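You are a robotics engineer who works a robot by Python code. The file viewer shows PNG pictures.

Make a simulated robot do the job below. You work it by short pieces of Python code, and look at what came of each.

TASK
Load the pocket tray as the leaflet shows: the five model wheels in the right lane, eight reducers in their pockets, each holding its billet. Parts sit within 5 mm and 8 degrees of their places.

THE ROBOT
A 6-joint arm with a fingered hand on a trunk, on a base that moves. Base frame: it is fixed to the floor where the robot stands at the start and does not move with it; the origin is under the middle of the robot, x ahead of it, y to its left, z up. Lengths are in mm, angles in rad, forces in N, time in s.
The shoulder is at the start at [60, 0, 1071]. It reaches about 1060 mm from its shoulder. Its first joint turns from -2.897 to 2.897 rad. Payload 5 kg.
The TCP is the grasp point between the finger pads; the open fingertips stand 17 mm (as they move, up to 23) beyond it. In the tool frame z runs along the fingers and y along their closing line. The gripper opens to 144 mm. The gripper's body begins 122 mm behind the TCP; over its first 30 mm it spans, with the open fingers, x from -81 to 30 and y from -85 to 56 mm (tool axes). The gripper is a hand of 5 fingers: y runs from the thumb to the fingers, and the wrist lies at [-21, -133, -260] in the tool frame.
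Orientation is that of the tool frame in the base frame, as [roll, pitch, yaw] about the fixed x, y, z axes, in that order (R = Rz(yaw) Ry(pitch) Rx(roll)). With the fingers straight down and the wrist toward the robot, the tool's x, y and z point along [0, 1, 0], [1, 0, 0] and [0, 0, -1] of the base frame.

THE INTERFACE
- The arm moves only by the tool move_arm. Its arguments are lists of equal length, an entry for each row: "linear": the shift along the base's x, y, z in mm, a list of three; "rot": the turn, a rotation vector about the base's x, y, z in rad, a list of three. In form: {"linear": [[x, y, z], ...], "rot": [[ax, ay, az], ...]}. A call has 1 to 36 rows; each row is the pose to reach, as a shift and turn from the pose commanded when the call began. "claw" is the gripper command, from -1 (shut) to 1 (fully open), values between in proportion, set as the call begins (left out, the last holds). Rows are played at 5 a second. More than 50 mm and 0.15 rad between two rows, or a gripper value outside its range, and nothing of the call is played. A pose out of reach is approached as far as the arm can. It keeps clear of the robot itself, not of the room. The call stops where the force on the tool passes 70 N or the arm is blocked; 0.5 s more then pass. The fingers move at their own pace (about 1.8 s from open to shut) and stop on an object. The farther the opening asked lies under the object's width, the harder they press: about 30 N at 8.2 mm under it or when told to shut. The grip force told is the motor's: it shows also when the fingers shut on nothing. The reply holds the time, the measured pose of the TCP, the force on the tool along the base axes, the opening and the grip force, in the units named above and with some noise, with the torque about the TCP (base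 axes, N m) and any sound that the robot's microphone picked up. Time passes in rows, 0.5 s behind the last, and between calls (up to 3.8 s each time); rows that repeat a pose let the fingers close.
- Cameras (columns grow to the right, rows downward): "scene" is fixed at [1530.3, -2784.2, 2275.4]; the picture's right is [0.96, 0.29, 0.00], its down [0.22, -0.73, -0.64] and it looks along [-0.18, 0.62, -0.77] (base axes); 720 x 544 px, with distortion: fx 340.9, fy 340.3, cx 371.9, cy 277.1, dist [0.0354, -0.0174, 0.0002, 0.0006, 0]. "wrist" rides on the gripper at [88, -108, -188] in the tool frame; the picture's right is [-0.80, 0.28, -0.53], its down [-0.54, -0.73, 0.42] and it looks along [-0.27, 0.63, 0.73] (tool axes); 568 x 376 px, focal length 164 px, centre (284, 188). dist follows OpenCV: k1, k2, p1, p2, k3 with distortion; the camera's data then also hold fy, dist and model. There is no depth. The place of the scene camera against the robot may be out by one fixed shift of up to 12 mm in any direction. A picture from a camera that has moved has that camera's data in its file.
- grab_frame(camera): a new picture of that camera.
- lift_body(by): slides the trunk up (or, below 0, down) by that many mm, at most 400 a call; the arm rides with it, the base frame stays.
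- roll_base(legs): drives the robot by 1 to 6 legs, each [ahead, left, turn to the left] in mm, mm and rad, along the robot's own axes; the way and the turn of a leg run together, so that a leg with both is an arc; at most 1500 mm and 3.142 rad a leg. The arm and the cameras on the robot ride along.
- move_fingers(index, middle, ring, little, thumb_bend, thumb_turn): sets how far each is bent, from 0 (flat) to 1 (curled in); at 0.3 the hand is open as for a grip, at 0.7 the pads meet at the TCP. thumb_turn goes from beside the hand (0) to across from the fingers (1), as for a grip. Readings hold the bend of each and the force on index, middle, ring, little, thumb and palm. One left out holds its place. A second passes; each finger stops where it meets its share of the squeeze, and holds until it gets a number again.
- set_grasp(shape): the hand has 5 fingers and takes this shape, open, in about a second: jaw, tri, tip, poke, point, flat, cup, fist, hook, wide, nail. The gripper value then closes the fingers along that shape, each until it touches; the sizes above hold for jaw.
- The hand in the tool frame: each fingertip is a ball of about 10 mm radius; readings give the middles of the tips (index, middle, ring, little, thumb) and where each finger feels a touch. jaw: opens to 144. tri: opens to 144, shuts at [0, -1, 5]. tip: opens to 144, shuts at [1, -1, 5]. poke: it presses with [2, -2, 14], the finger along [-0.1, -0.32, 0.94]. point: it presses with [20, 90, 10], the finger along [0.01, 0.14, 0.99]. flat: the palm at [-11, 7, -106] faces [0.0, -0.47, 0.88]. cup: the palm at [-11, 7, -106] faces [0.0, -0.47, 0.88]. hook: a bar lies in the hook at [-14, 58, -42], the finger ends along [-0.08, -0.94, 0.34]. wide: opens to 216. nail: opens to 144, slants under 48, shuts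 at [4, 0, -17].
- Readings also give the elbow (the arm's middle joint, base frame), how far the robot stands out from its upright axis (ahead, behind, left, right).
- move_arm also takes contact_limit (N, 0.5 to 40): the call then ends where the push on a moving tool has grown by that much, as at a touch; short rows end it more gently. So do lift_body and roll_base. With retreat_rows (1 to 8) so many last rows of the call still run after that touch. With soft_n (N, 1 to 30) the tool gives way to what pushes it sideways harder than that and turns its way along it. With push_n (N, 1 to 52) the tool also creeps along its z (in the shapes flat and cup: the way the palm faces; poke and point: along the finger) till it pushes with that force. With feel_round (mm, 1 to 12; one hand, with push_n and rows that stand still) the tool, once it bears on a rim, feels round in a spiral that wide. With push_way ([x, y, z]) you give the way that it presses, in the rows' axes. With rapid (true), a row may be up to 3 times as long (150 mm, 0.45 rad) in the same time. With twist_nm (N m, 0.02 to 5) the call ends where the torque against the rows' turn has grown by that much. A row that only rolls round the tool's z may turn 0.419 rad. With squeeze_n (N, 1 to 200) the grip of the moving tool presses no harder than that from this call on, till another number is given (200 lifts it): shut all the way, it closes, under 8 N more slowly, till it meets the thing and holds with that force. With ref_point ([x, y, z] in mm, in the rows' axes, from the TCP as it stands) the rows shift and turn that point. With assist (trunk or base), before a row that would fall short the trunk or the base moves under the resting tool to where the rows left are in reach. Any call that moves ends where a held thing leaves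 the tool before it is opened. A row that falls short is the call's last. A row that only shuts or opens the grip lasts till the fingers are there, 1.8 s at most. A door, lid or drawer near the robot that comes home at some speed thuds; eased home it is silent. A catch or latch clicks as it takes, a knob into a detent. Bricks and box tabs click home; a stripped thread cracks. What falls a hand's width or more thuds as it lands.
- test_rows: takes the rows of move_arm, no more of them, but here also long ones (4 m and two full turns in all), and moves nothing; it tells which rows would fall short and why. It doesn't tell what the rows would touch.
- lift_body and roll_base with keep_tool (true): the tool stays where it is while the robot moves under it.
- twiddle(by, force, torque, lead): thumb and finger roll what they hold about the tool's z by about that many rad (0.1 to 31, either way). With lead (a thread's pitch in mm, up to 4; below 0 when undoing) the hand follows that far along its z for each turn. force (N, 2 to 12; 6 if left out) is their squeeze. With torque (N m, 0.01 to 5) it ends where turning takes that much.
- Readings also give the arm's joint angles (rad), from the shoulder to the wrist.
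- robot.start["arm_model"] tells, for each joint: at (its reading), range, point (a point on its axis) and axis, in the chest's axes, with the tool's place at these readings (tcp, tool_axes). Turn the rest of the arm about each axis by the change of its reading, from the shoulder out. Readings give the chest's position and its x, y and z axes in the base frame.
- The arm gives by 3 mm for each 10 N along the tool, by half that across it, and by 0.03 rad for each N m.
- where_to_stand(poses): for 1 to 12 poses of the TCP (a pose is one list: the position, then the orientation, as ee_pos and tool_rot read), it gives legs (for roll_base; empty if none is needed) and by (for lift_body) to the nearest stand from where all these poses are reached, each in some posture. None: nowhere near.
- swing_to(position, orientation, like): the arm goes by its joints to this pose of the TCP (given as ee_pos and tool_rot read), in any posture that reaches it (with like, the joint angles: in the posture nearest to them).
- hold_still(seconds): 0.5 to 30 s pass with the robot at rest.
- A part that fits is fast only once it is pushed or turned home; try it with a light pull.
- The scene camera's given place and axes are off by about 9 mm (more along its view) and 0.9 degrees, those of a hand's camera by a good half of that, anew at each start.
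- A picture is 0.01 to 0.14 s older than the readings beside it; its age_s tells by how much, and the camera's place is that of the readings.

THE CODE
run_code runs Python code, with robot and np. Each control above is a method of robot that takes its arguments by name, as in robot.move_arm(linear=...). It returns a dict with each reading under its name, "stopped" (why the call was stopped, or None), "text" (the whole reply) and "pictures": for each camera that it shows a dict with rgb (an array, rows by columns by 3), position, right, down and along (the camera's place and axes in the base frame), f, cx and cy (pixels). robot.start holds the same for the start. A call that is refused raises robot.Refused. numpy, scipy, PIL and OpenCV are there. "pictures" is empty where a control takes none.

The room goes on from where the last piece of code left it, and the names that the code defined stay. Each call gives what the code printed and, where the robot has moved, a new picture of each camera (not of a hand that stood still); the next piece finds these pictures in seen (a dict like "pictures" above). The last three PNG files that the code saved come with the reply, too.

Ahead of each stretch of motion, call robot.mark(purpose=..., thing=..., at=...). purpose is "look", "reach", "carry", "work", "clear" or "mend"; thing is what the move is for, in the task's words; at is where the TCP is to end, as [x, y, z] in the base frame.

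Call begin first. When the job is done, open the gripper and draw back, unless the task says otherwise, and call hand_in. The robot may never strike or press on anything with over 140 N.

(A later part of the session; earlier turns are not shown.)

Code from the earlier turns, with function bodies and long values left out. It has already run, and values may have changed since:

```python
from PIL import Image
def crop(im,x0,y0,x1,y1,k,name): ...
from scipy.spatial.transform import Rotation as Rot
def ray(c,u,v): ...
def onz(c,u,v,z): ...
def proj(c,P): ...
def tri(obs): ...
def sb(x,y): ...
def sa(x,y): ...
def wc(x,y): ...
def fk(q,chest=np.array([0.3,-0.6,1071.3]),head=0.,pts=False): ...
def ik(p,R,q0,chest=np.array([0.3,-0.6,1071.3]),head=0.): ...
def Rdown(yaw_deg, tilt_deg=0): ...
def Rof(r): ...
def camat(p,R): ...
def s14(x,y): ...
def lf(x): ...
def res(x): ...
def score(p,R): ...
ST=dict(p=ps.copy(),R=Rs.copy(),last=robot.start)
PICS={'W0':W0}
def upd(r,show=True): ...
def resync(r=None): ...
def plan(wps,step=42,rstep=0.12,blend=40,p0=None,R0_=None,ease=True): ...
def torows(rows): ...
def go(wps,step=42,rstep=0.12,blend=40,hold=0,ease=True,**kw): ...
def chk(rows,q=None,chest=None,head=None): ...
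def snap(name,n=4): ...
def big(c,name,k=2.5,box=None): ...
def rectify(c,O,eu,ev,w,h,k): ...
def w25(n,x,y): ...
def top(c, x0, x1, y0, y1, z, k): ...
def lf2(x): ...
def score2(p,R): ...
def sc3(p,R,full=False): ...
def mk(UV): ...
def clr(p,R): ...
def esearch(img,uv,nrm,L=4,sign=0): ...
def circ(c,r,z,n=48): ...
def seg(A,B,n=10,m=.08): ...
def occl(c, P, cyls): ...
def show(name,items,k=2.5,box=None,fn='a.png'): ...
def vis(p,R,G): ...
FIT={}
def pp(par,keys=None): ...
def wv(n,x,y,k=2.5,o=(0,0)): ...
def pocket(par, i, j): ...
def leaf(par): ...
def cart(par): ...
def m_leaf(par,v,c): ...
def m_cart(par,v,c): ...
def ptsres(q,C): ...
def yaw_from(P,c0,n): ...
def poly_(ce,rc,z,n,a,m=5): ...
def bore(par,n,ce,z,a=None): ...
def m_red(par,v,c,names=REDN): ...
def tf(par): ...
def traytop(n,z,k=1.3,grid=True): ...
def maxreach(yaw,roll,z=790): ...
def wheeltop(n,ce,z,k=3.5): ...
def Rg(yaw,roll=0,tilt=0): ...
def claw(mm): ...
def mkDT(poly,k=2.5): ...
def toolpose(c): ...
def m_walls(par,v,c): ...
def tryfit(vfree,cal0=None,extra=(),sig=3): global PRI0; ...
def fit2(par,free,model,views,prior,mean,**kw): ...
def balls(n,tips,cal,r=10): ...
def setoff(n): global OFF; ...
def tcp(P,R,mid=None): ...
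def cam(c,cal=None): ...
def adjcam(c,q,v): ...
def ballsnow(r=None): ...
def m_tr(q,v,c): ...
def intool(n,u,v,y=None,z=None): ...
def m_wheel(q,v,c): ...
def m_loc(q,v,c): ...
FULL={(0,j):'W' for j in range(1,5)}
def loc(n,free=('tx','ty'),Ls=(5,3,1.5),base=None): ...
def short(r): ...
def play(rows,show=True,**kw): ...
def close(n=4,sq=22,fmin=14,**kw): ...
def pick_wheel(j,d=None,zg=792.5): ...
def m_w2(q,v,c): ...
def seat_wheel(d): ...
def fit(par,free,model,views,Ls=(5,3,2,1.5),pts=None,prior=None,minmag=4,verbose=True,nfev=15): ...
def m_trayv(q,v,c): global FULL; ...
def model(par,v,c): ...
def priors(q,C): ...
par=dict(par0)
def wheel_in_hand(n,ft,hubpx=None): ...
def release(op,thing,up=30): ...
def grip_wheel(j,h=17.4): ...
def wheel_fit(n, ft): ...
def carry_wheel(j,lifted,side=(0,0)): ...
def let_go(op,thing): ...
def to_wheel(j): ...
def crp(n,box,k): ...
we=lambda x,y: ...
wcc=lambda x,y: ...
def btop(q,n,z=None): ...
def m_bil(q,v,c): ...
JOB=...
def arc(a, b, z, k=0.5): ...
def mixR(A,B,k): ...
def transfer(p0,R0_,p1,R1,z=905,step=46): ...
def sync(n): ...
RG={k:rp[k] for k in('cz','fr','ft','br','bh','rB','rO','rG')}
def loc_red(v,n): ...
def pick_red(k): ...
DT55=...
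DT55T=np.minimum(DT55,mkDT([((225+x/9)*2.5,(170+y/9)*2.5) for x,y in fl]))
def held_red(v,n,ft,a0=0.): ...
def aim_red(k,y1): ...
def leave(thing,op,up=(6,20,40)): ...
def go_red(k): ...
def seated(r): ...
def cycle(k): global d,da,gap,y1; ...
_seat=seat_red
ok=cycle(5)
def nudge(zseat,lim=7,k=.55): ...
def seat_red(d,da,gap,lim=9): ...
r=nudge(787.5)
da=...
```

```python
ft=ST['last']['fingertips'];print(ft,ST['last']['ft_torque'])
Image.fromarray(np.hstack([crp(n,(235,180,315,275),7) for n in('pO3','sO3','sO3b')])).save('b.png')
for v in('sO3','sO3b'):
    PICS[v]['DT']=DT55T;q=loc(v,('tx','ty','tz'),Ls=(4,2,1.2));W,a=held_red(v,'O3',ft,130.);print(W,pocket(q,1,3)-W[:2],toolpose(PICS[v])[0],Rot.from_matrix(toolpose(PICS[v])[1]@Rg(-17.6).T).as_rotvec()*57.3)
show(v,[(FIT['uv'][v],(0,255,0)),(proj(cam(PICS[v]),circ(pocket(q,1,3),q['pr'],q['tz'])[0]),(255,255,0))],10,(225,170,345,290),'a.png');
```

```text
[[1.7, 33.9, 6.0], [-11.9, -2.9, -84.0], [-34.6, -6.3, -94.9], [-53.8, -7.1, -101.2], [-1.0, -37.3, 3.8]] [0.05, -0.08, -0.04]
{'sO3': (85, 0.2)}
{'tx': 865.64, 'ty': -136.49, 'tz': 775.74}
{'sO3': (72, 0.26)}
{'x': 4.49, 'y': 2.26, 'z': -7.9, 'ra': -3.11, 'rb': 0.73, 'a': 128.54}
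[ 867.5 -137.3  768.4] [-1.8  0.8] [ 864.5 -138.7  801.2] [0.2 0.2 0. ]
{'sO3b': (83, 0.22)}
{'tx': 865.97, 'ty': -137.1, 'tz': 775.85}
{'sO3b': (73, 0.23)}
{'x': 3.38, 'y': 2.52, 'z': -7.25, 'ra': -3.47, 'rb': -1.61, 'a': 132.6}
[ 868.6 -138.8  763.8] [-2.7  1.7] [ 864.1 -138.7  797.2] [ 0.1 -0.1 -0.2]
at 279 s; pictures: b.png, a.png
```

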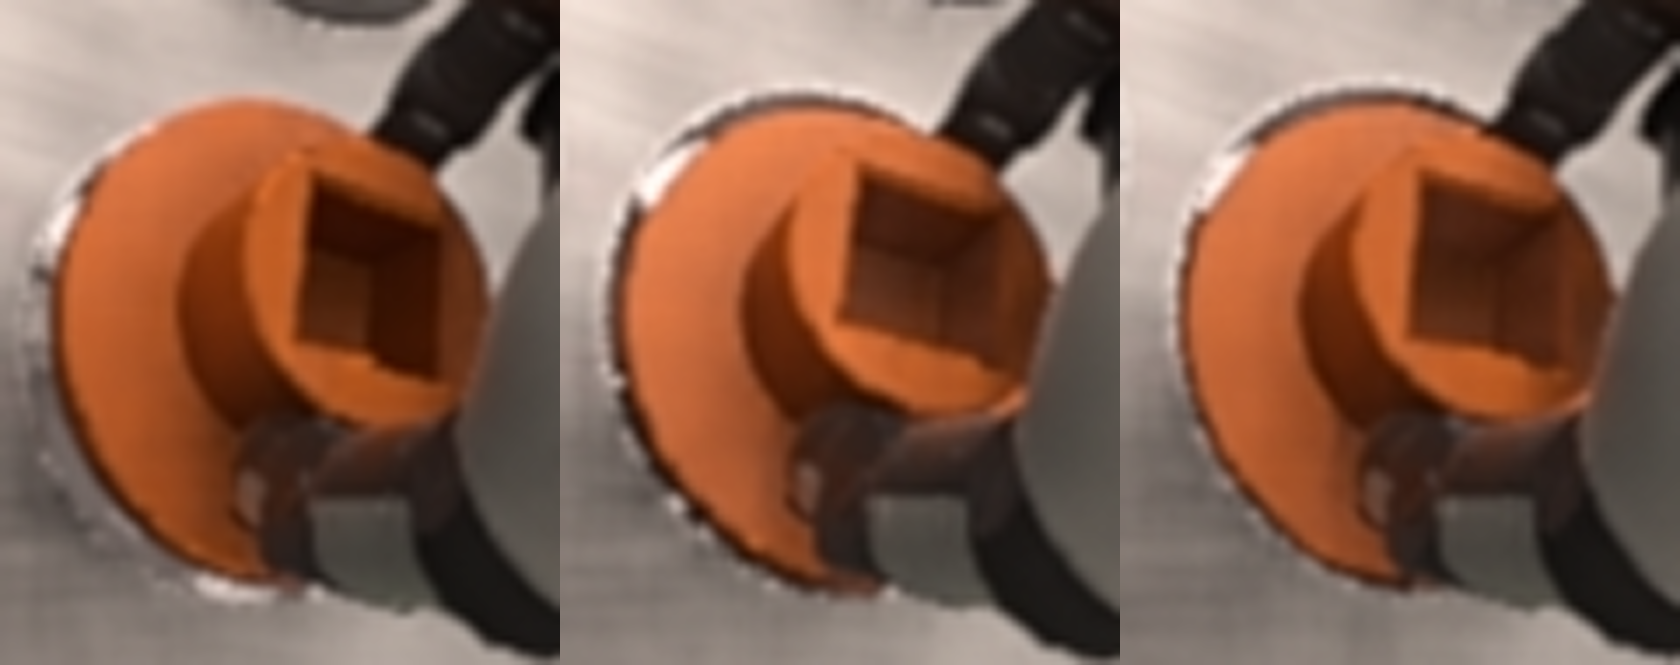

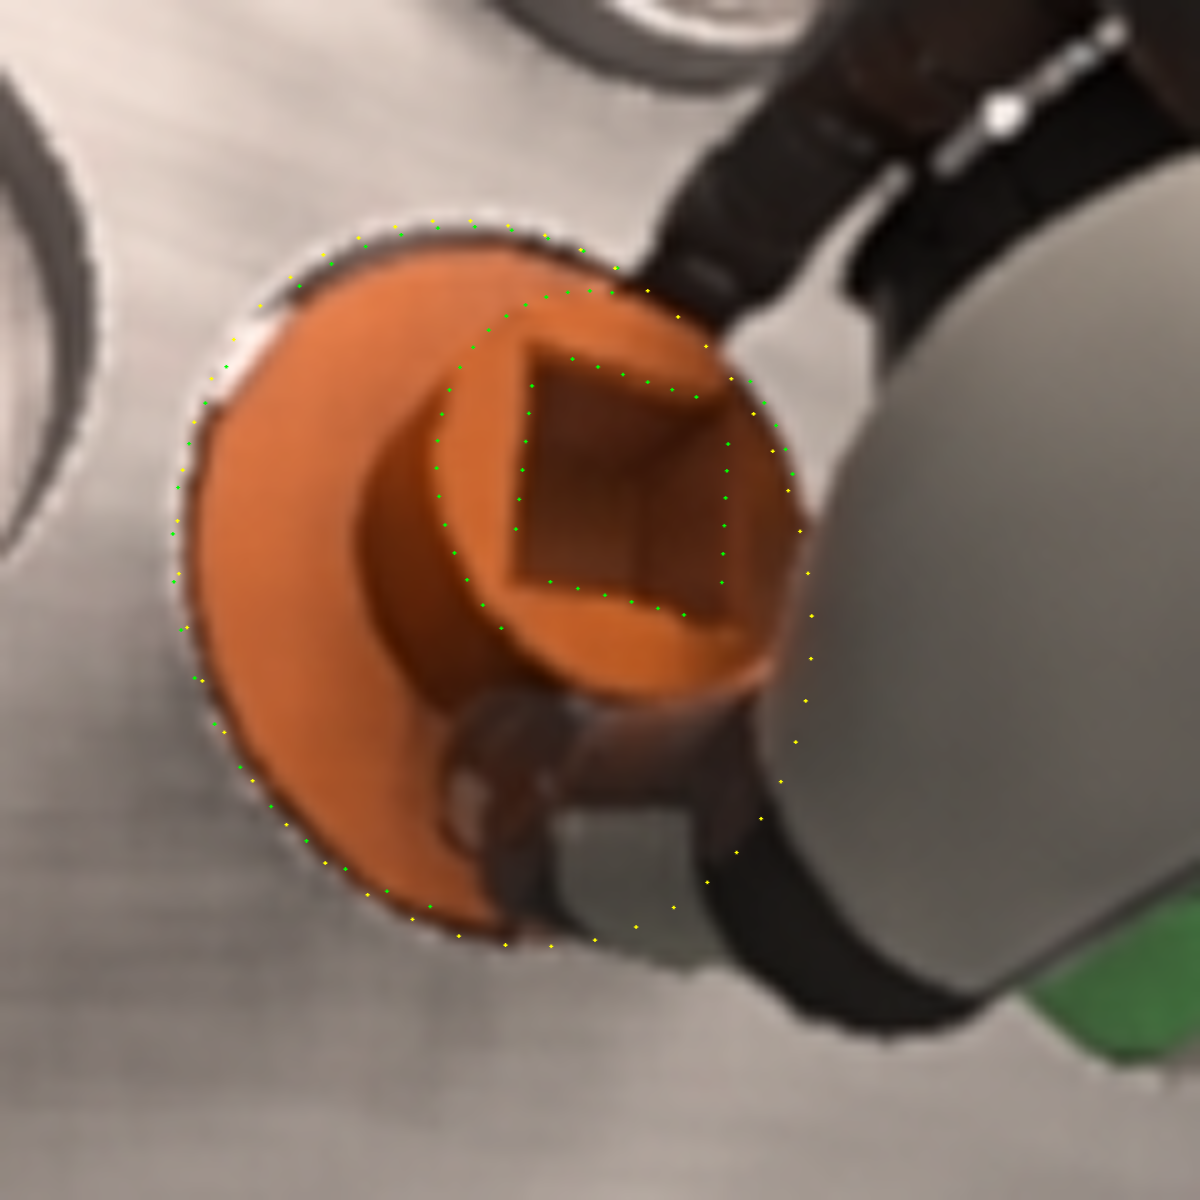

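```python
def held_free(v,n,ft,a0,sw0=0):
    c=PICS[v];p_,R_=toolpose(c);ym=(ft[0][1]+ft[4][1])/2+2.8;B0=Rot.from_euler('z',0).as_matrix()
    def geo(q):
        B=Rot.from_rotvec(R_[:,1]*np.radians(q['sw'])).as_matrix();piv=p_+R_@np.array([q['x'],q['y'],5.]);return piv+B@[0,0,q['h']],B
    def m(q,v,cc):
        top,B=geo(q);o=[]
        for r,z,mode in[(RG['fr'],RG['ft']-RG['bh'],'far'),(RG['br'],0,'top'),(RG['br'],RG['ft']-RG['bh'],'foot')]:
            P,T=circ((0,0),r,z,48);P=top+P@B.T;T=T@B.T;ok=True
            if cc is not None:
                nn=np.c_[T[:,1],-T[:,0]];d=cc['position'][:2]-P[:,:2];fac=(nn*d).sum(1)/np.linalg.norm(d,axis=1)
                ok=np.ones(len(P),bool) if mode=='top' else (fac>.3) if mode=='foot' else ~occl(cc,P,[(top[0],top[1],RG['br']+4,top[2]-31,top[2])])
            o.append((P,T,ok,.6 if mode=='far' else 1))
        P,T=bore(RG,n,(0,0),0,q['a']);o.append((top+P@B.T,T@B.T,True,.8));return o
    s=c.get('DT');c['DT']=DT55
    q=dict(x=2.,y=ym,h=12.5,sw=sw0,a=a0);q=fit2(q,list(q),m,[v],dict(y=1.,h=1.),dict(y=ym,h=12.5),Ls=(2,1.5,1.2),minmag=3);pp(q);c['DT']=s
    top,B=geo(q);return top+B@[0,0,-RG['bh']],q,B
for sw0 in(0,-8):
    W,qq,B=held_free('sO3b','O3',ft,131,sw0);print(W,pocket(q,1,3)-W[:2],B[:,2].round(2).tolist())
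show(v,[(FIT['uv'][v],(0,255,0))],10,(225,170,345,290),'a.png');
```

```text
{'sO3b': (83, 0.31)}
{'x': 2.52, 'y': 2.02, 'h': 13.15, 'sw': -5.71, 'a': 131.25}
[ 865.9 -139.6  764.7] [0.  2.5] [0.03, 0.09, 1.0]
{'sO3b': (82, 0.18)}
{'x': 2.08, 'y': 2.11, 'h': 12.55, 'sw': -6.43, 'a': 131.45}
[ 865.8 -140.4  764.2] [0.2 3.3] [0.03, 0.11, 0.99]
at 279 s; pictures: a.png
```

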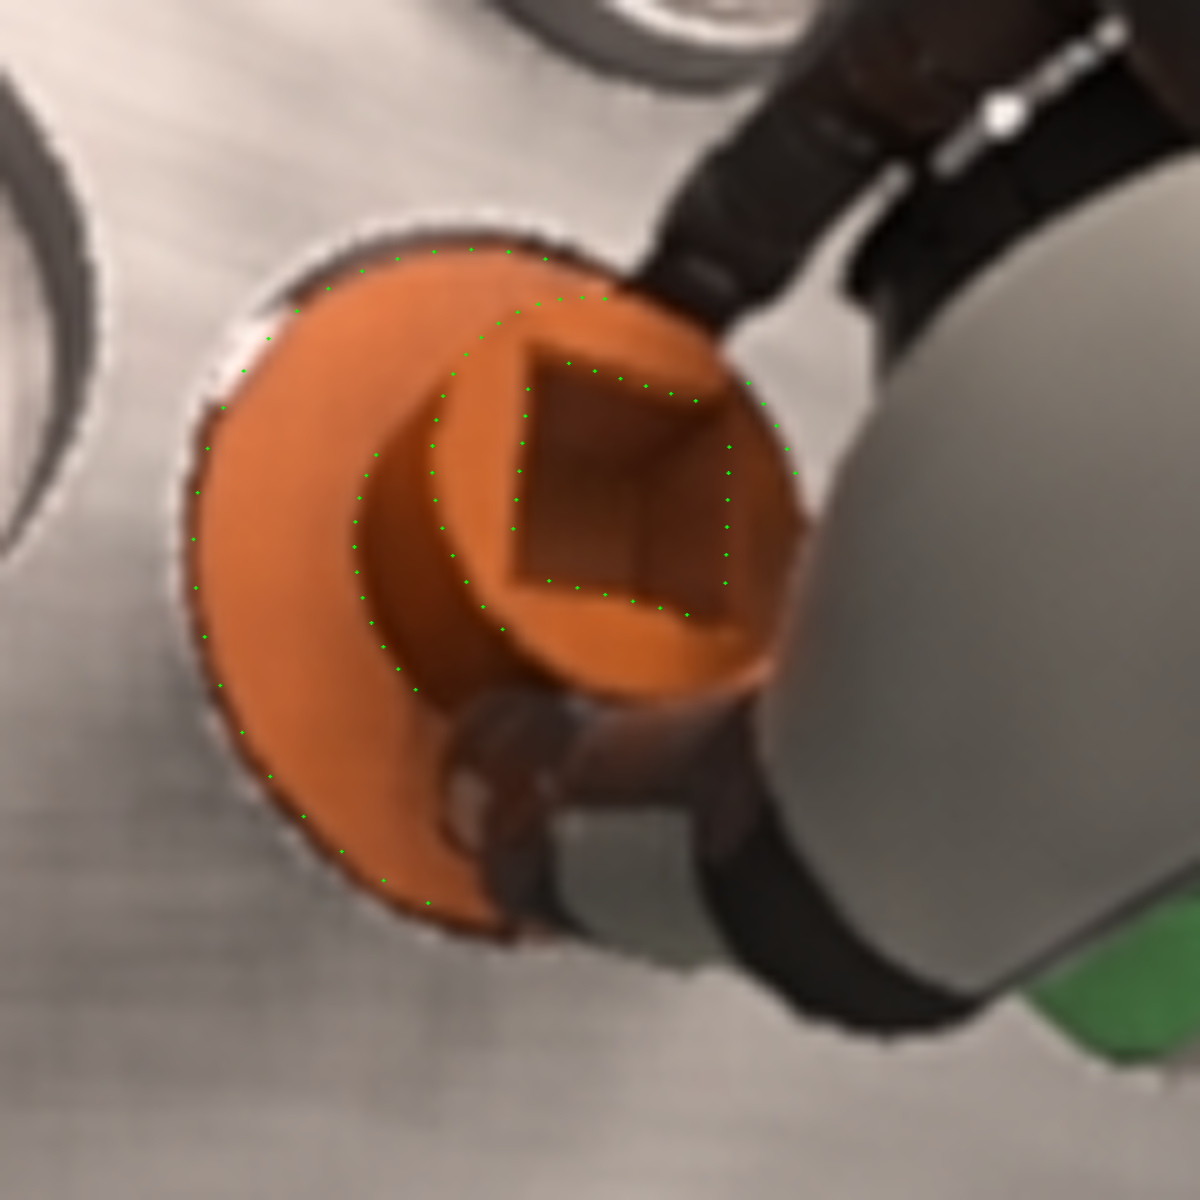

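```python
import inspect
c=snap('o3now',6)
from PIL import Image
Image.fromarray(c['rgb']).resize((1136,752),Image.LANCZOS).save('a.png')
```

```text
at 279 s; pictures: a.png
```

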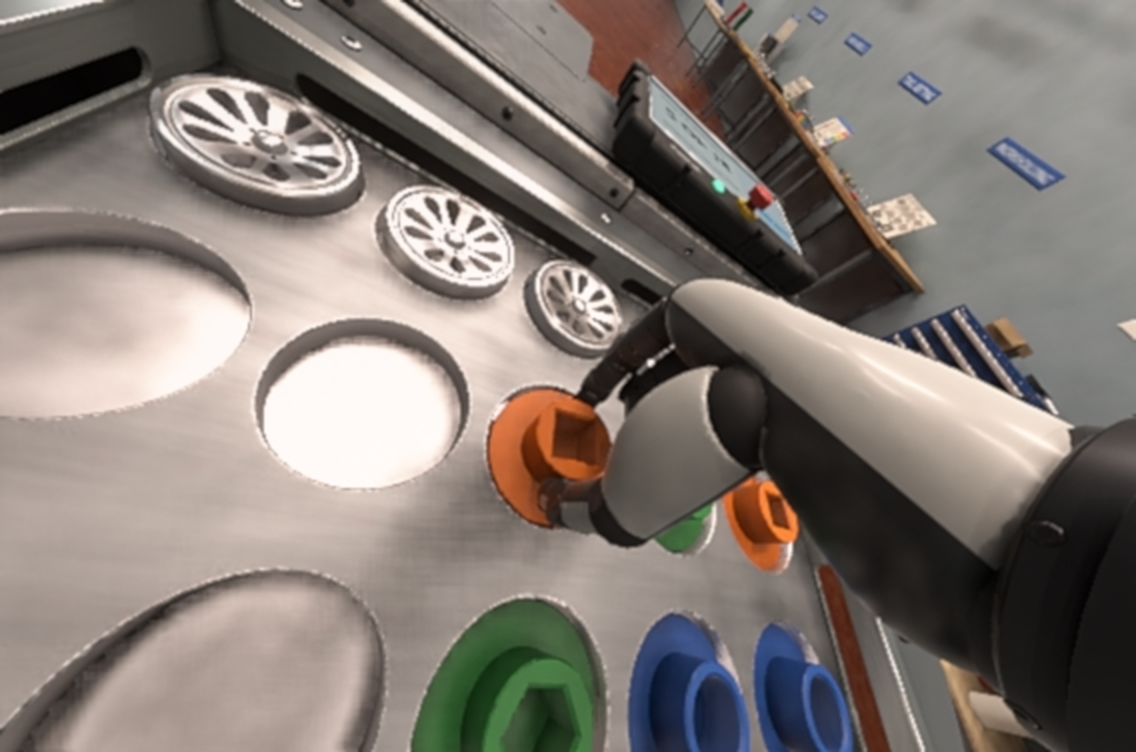

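```python
v='o3now';c=PICS[v];c['DT']=DT55T;ft=ST['last']['fingertips']
q=loc(v,('tx','ty','tz'),Ls=(4,2));q=loc(v,base=dict(q,tz=(q['tz']+par['tz'])/2),Ls=(1.5,1.2));uv=FIT['uv'][v]
W,qq,B=held_free(v,'O3',ft,41.,-6.)
print(W,pocket(q,1,3),B[:,2],toolpose(c)[0],ST['p'],ST['last']['ee_pos'])
show(v,[(FIT['uv'][v],(0,255,0)),(proj(cam(c),circ(pocket(q,1,3),q['pr'],q['tz'])[0]),(255,255,0))],7,(225,170,330,285),'a.png');
```

```text
{'o3now': (83, 0.22)}
{'tx': 866.0, 'ty': -137.1, 'tz': 775.74}
{'o3now': (84, 0.26)}
{'tx': 866.42, 'ty': -136.97}
{'o3now': (82, 0.17)}
{'x': 2.06, 'y': 2.13, 'h': 12.51, 'sw': -6.4, 'a': 41.54}
[ 865.8 -140.4  764.1] [ 866.4 -137. ] [0.  0.1 1. ] [ 864.1 -138.7  797.2] [ 864.  -137.2  796.3] [864.0, -137.2, 796.3]
at 279 s; pictures: a.png
```

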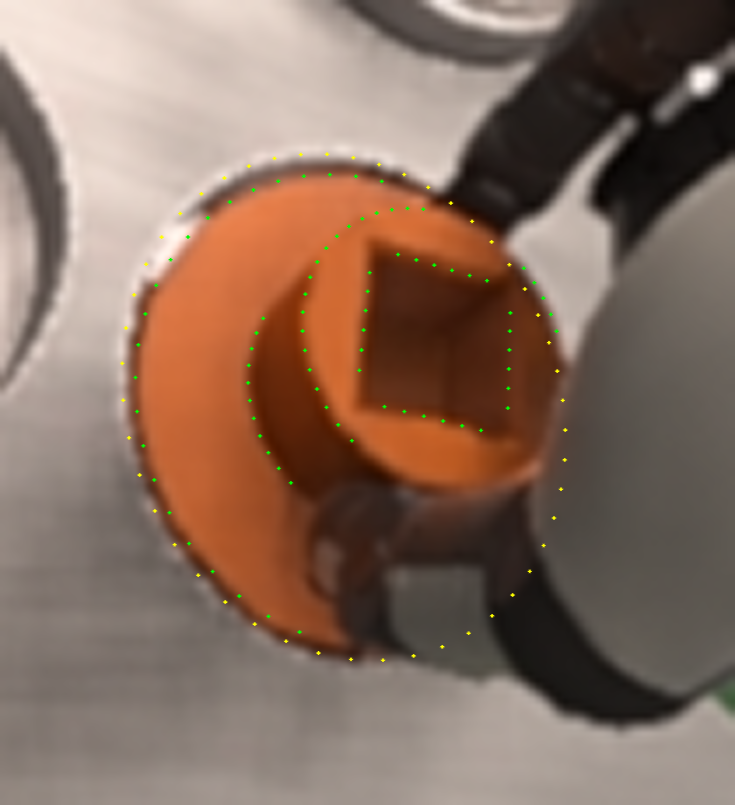

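```python
p0=ST['p'].copy();R0=ST['R'].copy();sh=np.array([0.5,2.8,1.0]);cen=p0+np.array([1.7,-1.7,-28.])
rows=[(p0+sh*.6,R0),(p0+sh,R0)]
for t in (.25,.5,.75,1.):
    Bq=Rot.from_rotvec(R0[:,1]*np.radians(5.5*t)).as_matrix()
    rows.append((cen+sh+Bq@(p0-cen)+[0,0,-4*t],Bq@R0))
pe,Re=rows[-1]
rows+=plan([(np.r_[pe[:2],784.],Re)],step=3.5,ease=False,p0=pe,R0_=Re)
for p,R in rows: print(p)
robot.mark(purpose='mend',thing='reducer',at=rows[-1][0].tolist())
r=play(rows,contact_limit=7);print(r['ft_torque']);c=snap('sO3b')
show('sO3b',[],6,(200,150,360,300),'a.png');
```

```text
[ 864.3 -135.5  796.9]
[ 864.5 -134.4  797.3]
[ 864.3 -135.   796.3]
[ 864.1 -135.7  795.3]
[ 863.9 -136.3  794.3]
[ 863.7 -137.   793.3]
[ 863.7 -137.   790.2]
[ 863.7 -137.   787.1]
[ 863.7 -137.   784. ]
  281.1 ran [865.2, -140.5, 787.4] F [0.0, 0.5, 2.5] open 50.7 ff [18.6, 0.1, 0.0, 0.0, 19.3, 0.0] [[0.7, 26.1, 4.9], None, None, None, [0.3, -30.5, 4.5]]
[0.02, -0.16, 0.06]
at 281 s; pictures: scene, wrist, a.png
```

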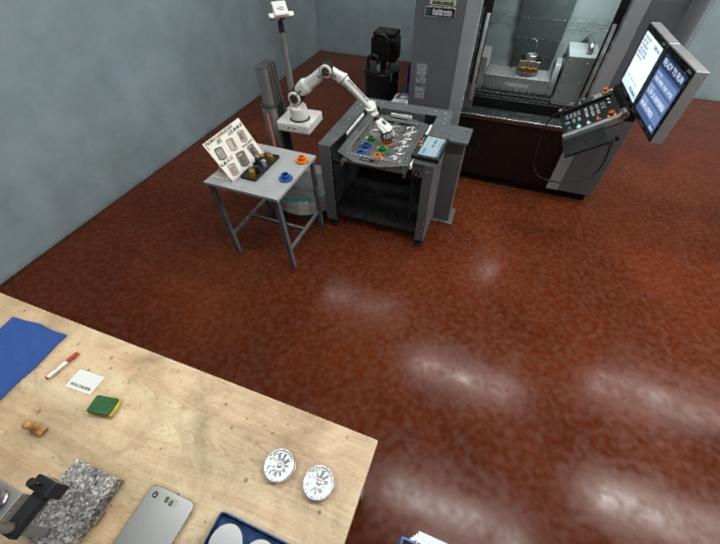

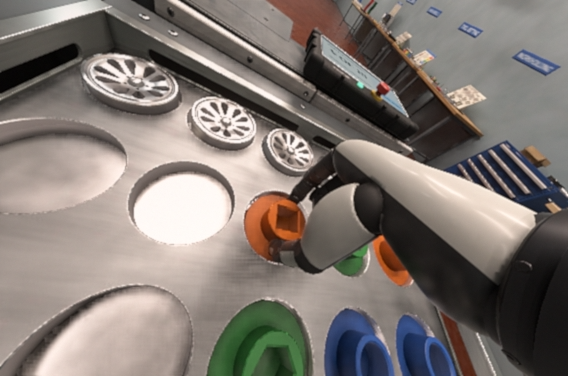

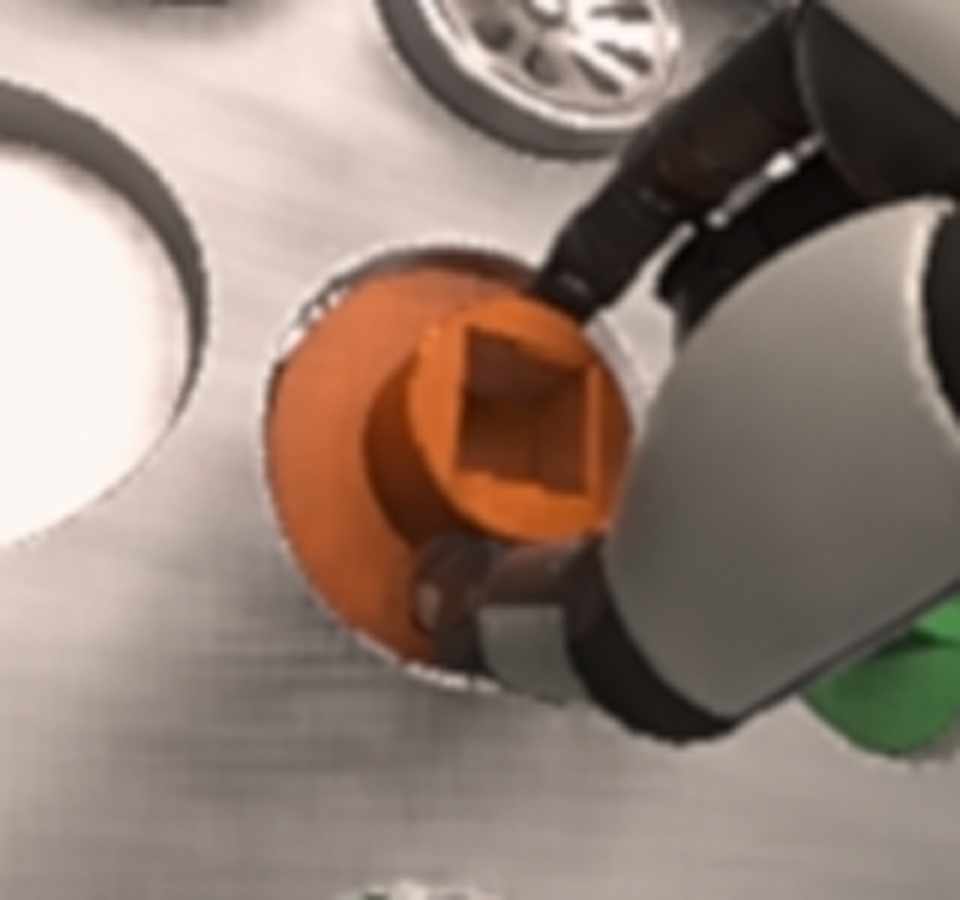

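```python
v='sO3b';c=PICS[v];c['DT']=DT55T;ft=ST['last']['fingertips']
q=loc(v,('tx','ty','tz'),Ls=(4,2))
W,qq,B=held_free(v,'O3',ft,41.,0.)
print(W,pocket(q,1,3),B[:,2],toolpose(c)[0],ST['p'])
```

```text
{'sO3b': (89, 0.21)}
{'tx': 864.56, 'ty': -136.1, 'tz': 774.32}
{'sO3b': (82, 0.15)}
{'x': 2.05, 'y': 1.63, 'h': 12.75, 'sw': -1.05, 'a': 40.83}
[ 864.8 -138.3  753.2] [ 864.6 -136.1] [0. 0. 1.] [ 862.6 -139.7  786. ] [ 863.7 -137.   784. ]
at 281 s; pictures: none, as the robot has not moved
```

```python
FULL[JOB[5][1]]='R'
ST['p']=ST['p']+[0,-0.8,2.0]
ok=go_red(6)
if ok:
    y1=pick_red(6)
    if y1 is not None: d,da,gap=aim_red(6,y1)
```

```text
285.0 ran [864.9, -141.0, 823.1] F [1.7, -0.3, -0.3] open 90.7 ff [0.0, 0.1, 0.0, 0.1, 0.1, 0.0] 
err 0.0 maxdq 0.94 end [ 0.9  0.1  0.   2.4 -1.4  0.7  1.9] min [ 0.  -0.   0.   1.5 -1.4  0.3 -0.2] max [0.9 0.7 0.  2.4 0.1 0.8 1.9]
  290.1 ran [285.4, -591.3, 837.6] F [0.4, 0.0, -0.5] open 78.5 ff [0.1, 0.0, 0.1, 0.1, 0.0, 0.1] 
cmd-meas [-0.9 -0.4 -1.2] rot [-3.3  0.2 -0. ]
{'rO1': (60, 0.11)}
[ 283.5 -591.6] 20.37407293536384 move [ -1.9   0.4 -43.8]
  291.4 ran [284.2, -593.4, 790.6] F [-0.3, 0.0, -0.2] open 78.5 ff [0.0, 0.0, 0.1, 0.0, 0.0, 0.0] 
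  293.7 ran [284.3, -593.5, 790.6] F [0.1, 0.7, 0.0] open 50.7 ff [18.7, 0.0, 0.0, 0.0, 18.7, 0.0] [[-1.0, 26.5, 5.6], None, None, None, [0.5, -30.2, 3.5]]
[-0.5, 33.5, 4.9] [0.0, -37.5, 4.7]
err 0.0 maxdq 0.21 end [-0.3  0.5  0.   1.9 -1.2  0.3  1.3] min [-0.3 -0.1  0.   1.9 -1.5  0.3  1. ] max [ 0.9  0.5  0.   2.4 -0.9  0.8  2.1]
  300.1 ran [728.5, -5.6, 814.6] F [0.3, 0.2, -2.4] open 49.2 ff [18.4, 0.0, 0.1, 0.0, 18.4, 0.0] [[-1.3, 28.1, 5.7], None, None, None, [-0.3, -29.1, 4.1]]
yaw -21.37407293536384 [-0.6, 33.9, 5.5] [0.0, -37.5, 4.7]
{'pO1': (178, 0.2)}
{'tx': 864.95, 'ty': -137.67, 'tz': 773.91}
{'pO1': (179, 0.21)}
{'tx': 864.91, 'ty': -137.7}
{'pO1': (68, 0.12)}
{'x': -1.64, 'y': 1.51, 'z': -9.38, 'ra': -0.84, 'rb': -0.01, 'a': 126.99}
bottom [728.8  -9.2 783.6] d [0.1 4.7] da 4.013396229752274 gap 9.545772448336947
at 300 s; pictures: scene, wrist, a.png
```

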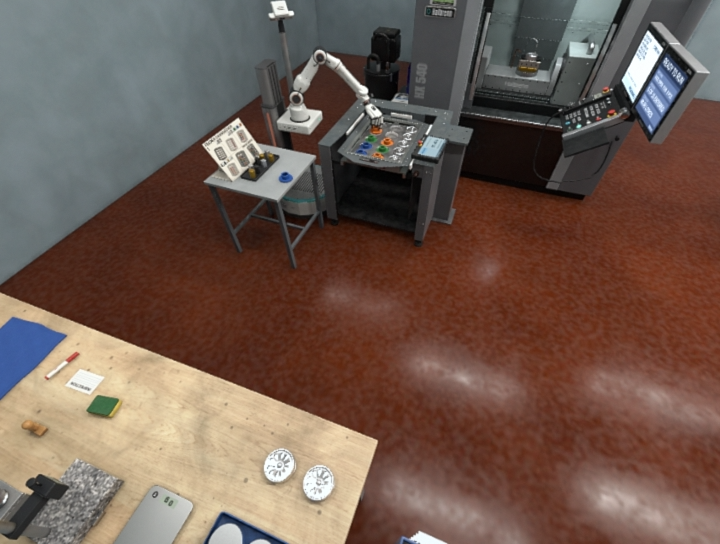

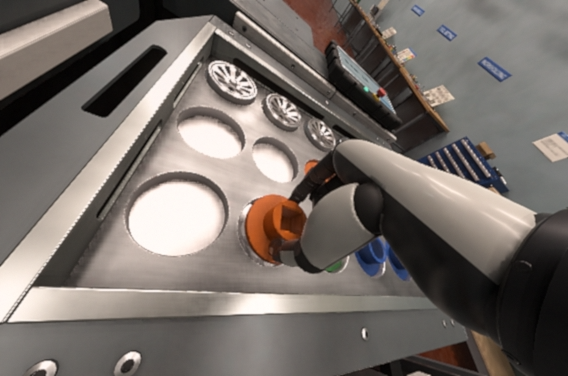

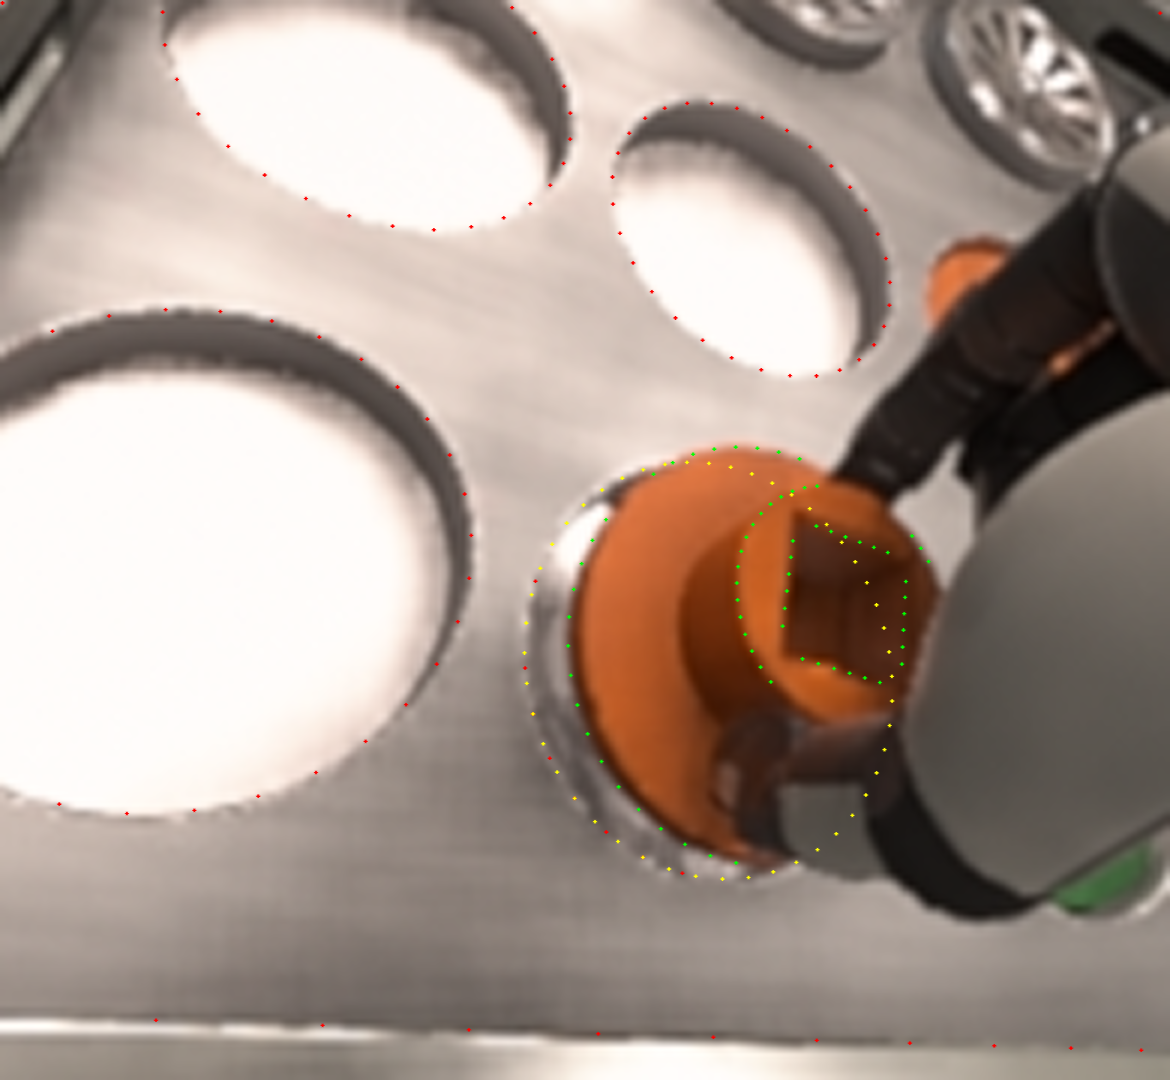

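```python
v='pO1';c=PICS[v];ft=ST['last']['fingertips']
W,qq,B=held_free(v,'O1',ft,41.,0.)
print(W,toolpose(c)[0],ST['p'],Rot.from_matrix(ST['R']@toolpose(c)[1].T).as_rotvec()*57.3)
show(v,[(FIT['uv'][v],(0,255,0))],10,(235,185,320,275),'a.png');
```

```text
{'pO1': (78, 0.14)}
{'x': -1.76, 'y': 1.65, 'h': 14.61, 'sw': -1.02, 'a': 37.12}
[728.7  -9.2 783.8] [727.9  -6.5 815. ] [728.6  -5.8 817. ] [ 0.1 -0.1  0.1]
at 300 s; pictures: a.png
```

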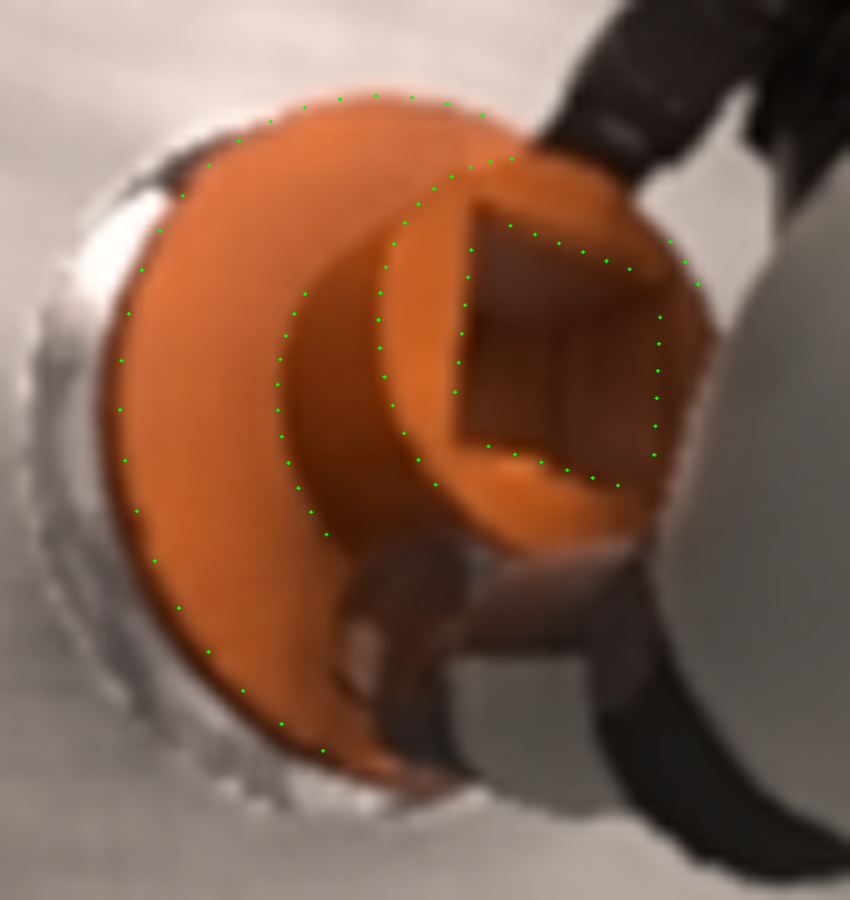

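```python
robot.mark(purpose='carry',thing='reducer',at=[729.,-2.,787.])
ok=cycle(6);print(ok)
```

```text
302.3 ran [729.2, -2.9, 784.8] F [-1.5, -0.5, 5.2] open 49.1 ff [18.2, 0.1, 0.0, 0.0, 19.4, 0.1] [[-0.8, 27.3, 5.2], None, None, None, [0.3, -29.1, 4.6]]
sank 20.25422755166312 [-0.03, 0.04, 0.01]
  306.9 ran [727.6, -4.5, 819.8] F [0.4, -0.3, 0.4] open 79.2 ff [0.0, 0.1, 0.1, 0.0, 0.0, 0.0] 
err 0.0 maxdq 0.36 end [ 1.3  0.6  0.   1.7 -0.8  0.3  0.9] min [-0.3  0.1  0.   1.7 -1.   0.2  0.7] max [ 1.3  0.6  0.   2.3 -0.7  0.4  1.1]
  312.7 ran [266.9, -855.4, 833.1] F [-0.2, -0.4, 0.5] open 79.3 ff [0.1, 0.0, 0.0, 0.1, 0.1, 0.0] 
cmd-meas [-0.2  3.3  3.2] rot [-2.8 -0.   3.9]
{'rB3': (59, 0.21)}
[ 267.9 -851.3] 0.0 move [  1.7   3.6 -39.5]
  313.9 ran [268.8, -850.4, 794.7] F [0.5, 0.2, 0.4] open 79.3 ff [0.0, 0.0, 0.1, 0.0, 0.1, 0.1] 
  316.2 ran [267.3, -851.8, 794.0] F [0.0, 0.0, -0.1] open 50.0 ff [18.9, 0.0, 0.0, 0.0, 19.1, 0.0] [[1.1, 26.9, 5.6], None, None, None, [-0.4, -30.2, 4.5]]
[1.5, 34.2, 5.6] [0.7, -37.8, 3.4]
err 0.0 maxdq 0.33 end [-0.2  0.8  0.   1.3 -0.7  0.5  0.7] min [-0.2  0.   0.   1.3 -1.   0.3  0.6] max [ 1.3  0.8  0.   2.2 -0.6  0.6  1.1]
  323.9 ran [873.0, -15.9, 815.4] F [0.0, 0.4, -2.1] open 50.0 ff [19.6, 0.0, 0.0, 0.0, 19.7, 0.0] [[-0.1, 26.9, 5.3], None, None, None, [1.2, -30.2, 4.2]]
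yaw -25 [-1.3, 33.7, 5.4] [0.6, -37.9, 4.2]
{'pB3': (73, 0.26)}
{'tx': 865.66, 'ty': -135.38, 'tz': 775.31}
{'pB3': (74, 0.28)}
{'tx': 865.8, 'ty': -135.38}
{'pB3': (75, 0.15)}
{'x': 1.7, 'y': 1.35, 'z': -6.18, 'ra': -1.55, 'rb': 0.82, 'a': 85.0}
bottom [874.  -15.  781.2] d [0.4 2.8] da 0.0 gap 6.430587833489426
True
at 324 s; pictures: scene, wrist, a.png
```

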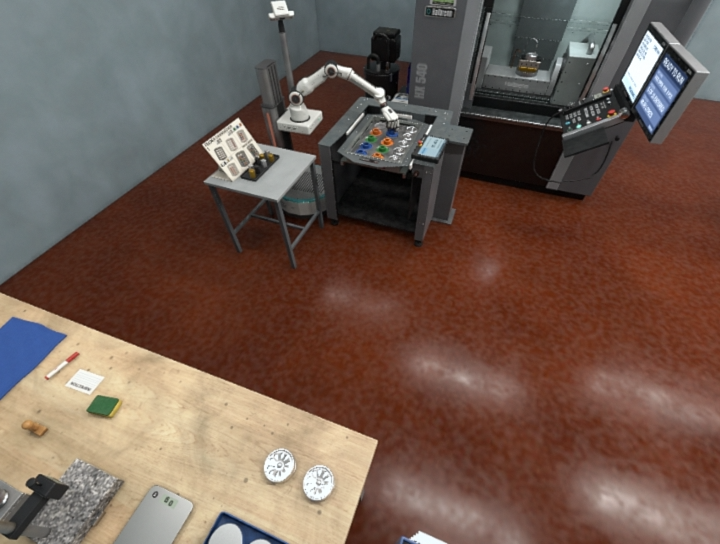

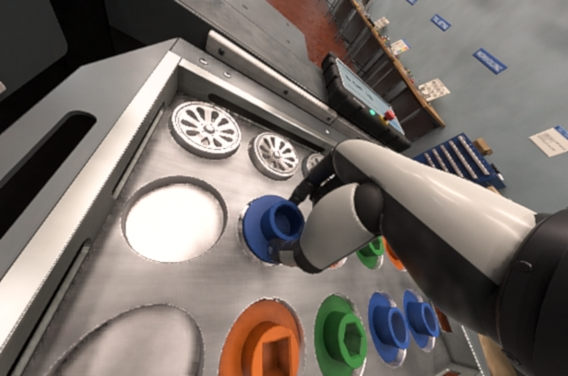

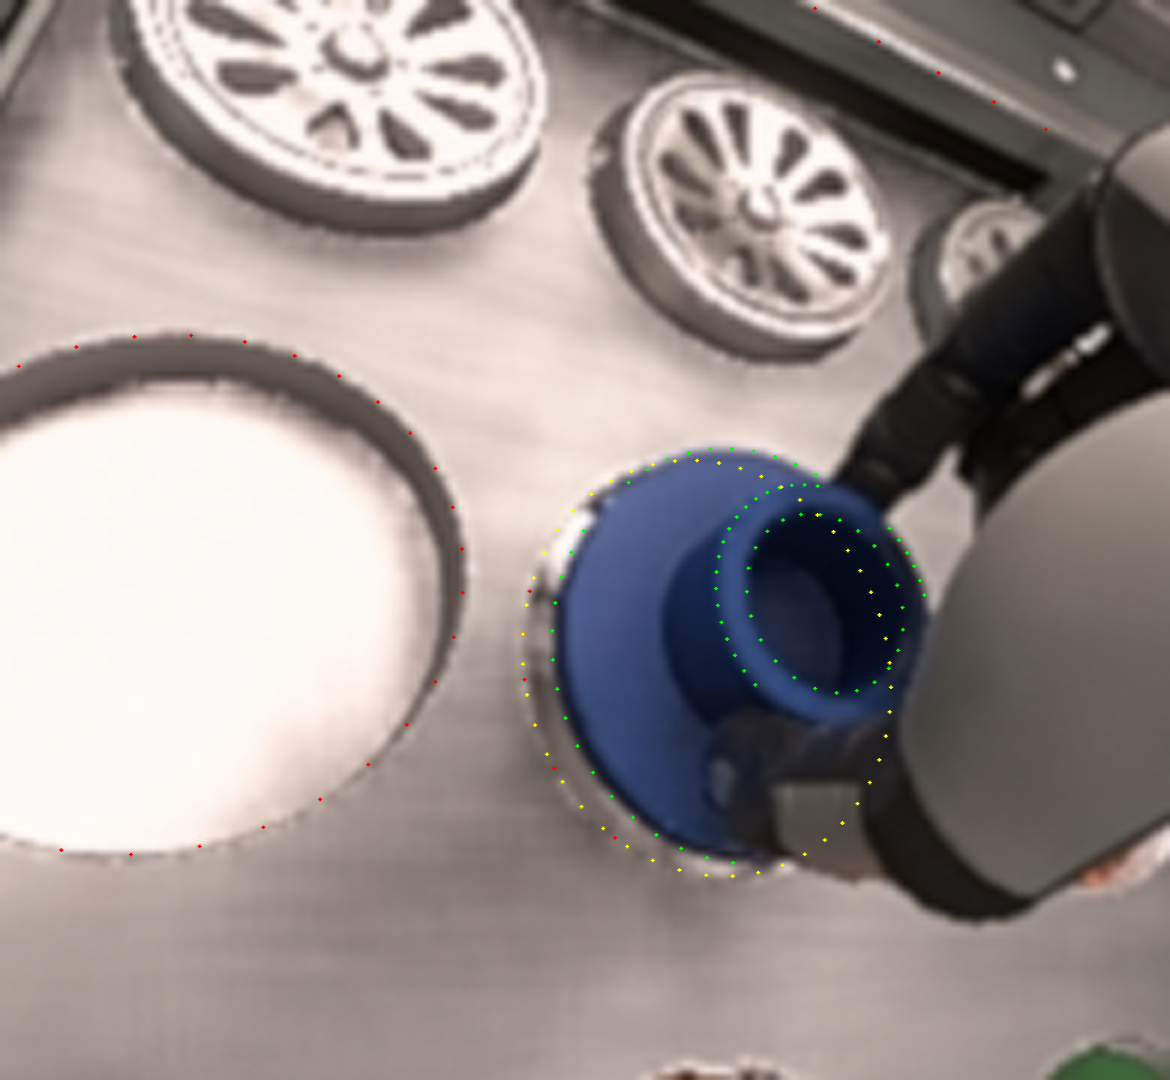

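```python
ok=cycle(7);print(FULL)
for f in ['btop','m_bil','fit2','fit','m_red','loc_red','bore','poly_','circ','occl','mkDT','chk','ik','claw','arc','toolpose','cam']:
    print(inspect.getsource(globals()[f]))
```

```text
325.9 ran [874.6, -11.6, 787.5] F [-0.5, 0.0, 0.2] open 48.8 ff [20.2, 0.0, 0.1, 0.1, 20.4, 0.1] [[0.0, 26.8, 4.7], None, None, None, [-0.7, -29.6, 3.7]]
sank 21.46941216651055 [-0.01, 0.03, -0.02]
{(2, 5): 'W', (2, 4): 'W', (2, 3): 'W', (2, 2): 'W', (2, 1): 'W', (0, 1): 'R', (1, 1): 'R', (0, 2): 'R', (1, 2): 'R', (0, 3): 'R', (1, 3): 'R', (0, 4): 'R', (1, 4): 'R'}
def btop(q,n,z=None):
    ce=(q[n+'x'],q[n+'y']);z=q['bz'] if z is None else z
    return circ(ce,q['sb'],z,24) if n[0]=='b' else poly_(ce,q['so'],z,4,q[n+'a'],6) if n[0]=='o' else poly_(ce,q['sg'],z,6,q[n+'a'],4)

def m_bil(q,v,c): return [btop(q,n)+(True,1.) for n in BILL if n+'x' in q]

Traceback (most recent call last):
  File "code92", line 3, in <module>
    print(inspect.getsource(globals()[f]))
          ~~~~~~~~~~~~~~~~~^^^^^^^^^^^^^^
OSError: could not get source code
at 326 s; pictures: scene, wrist
```

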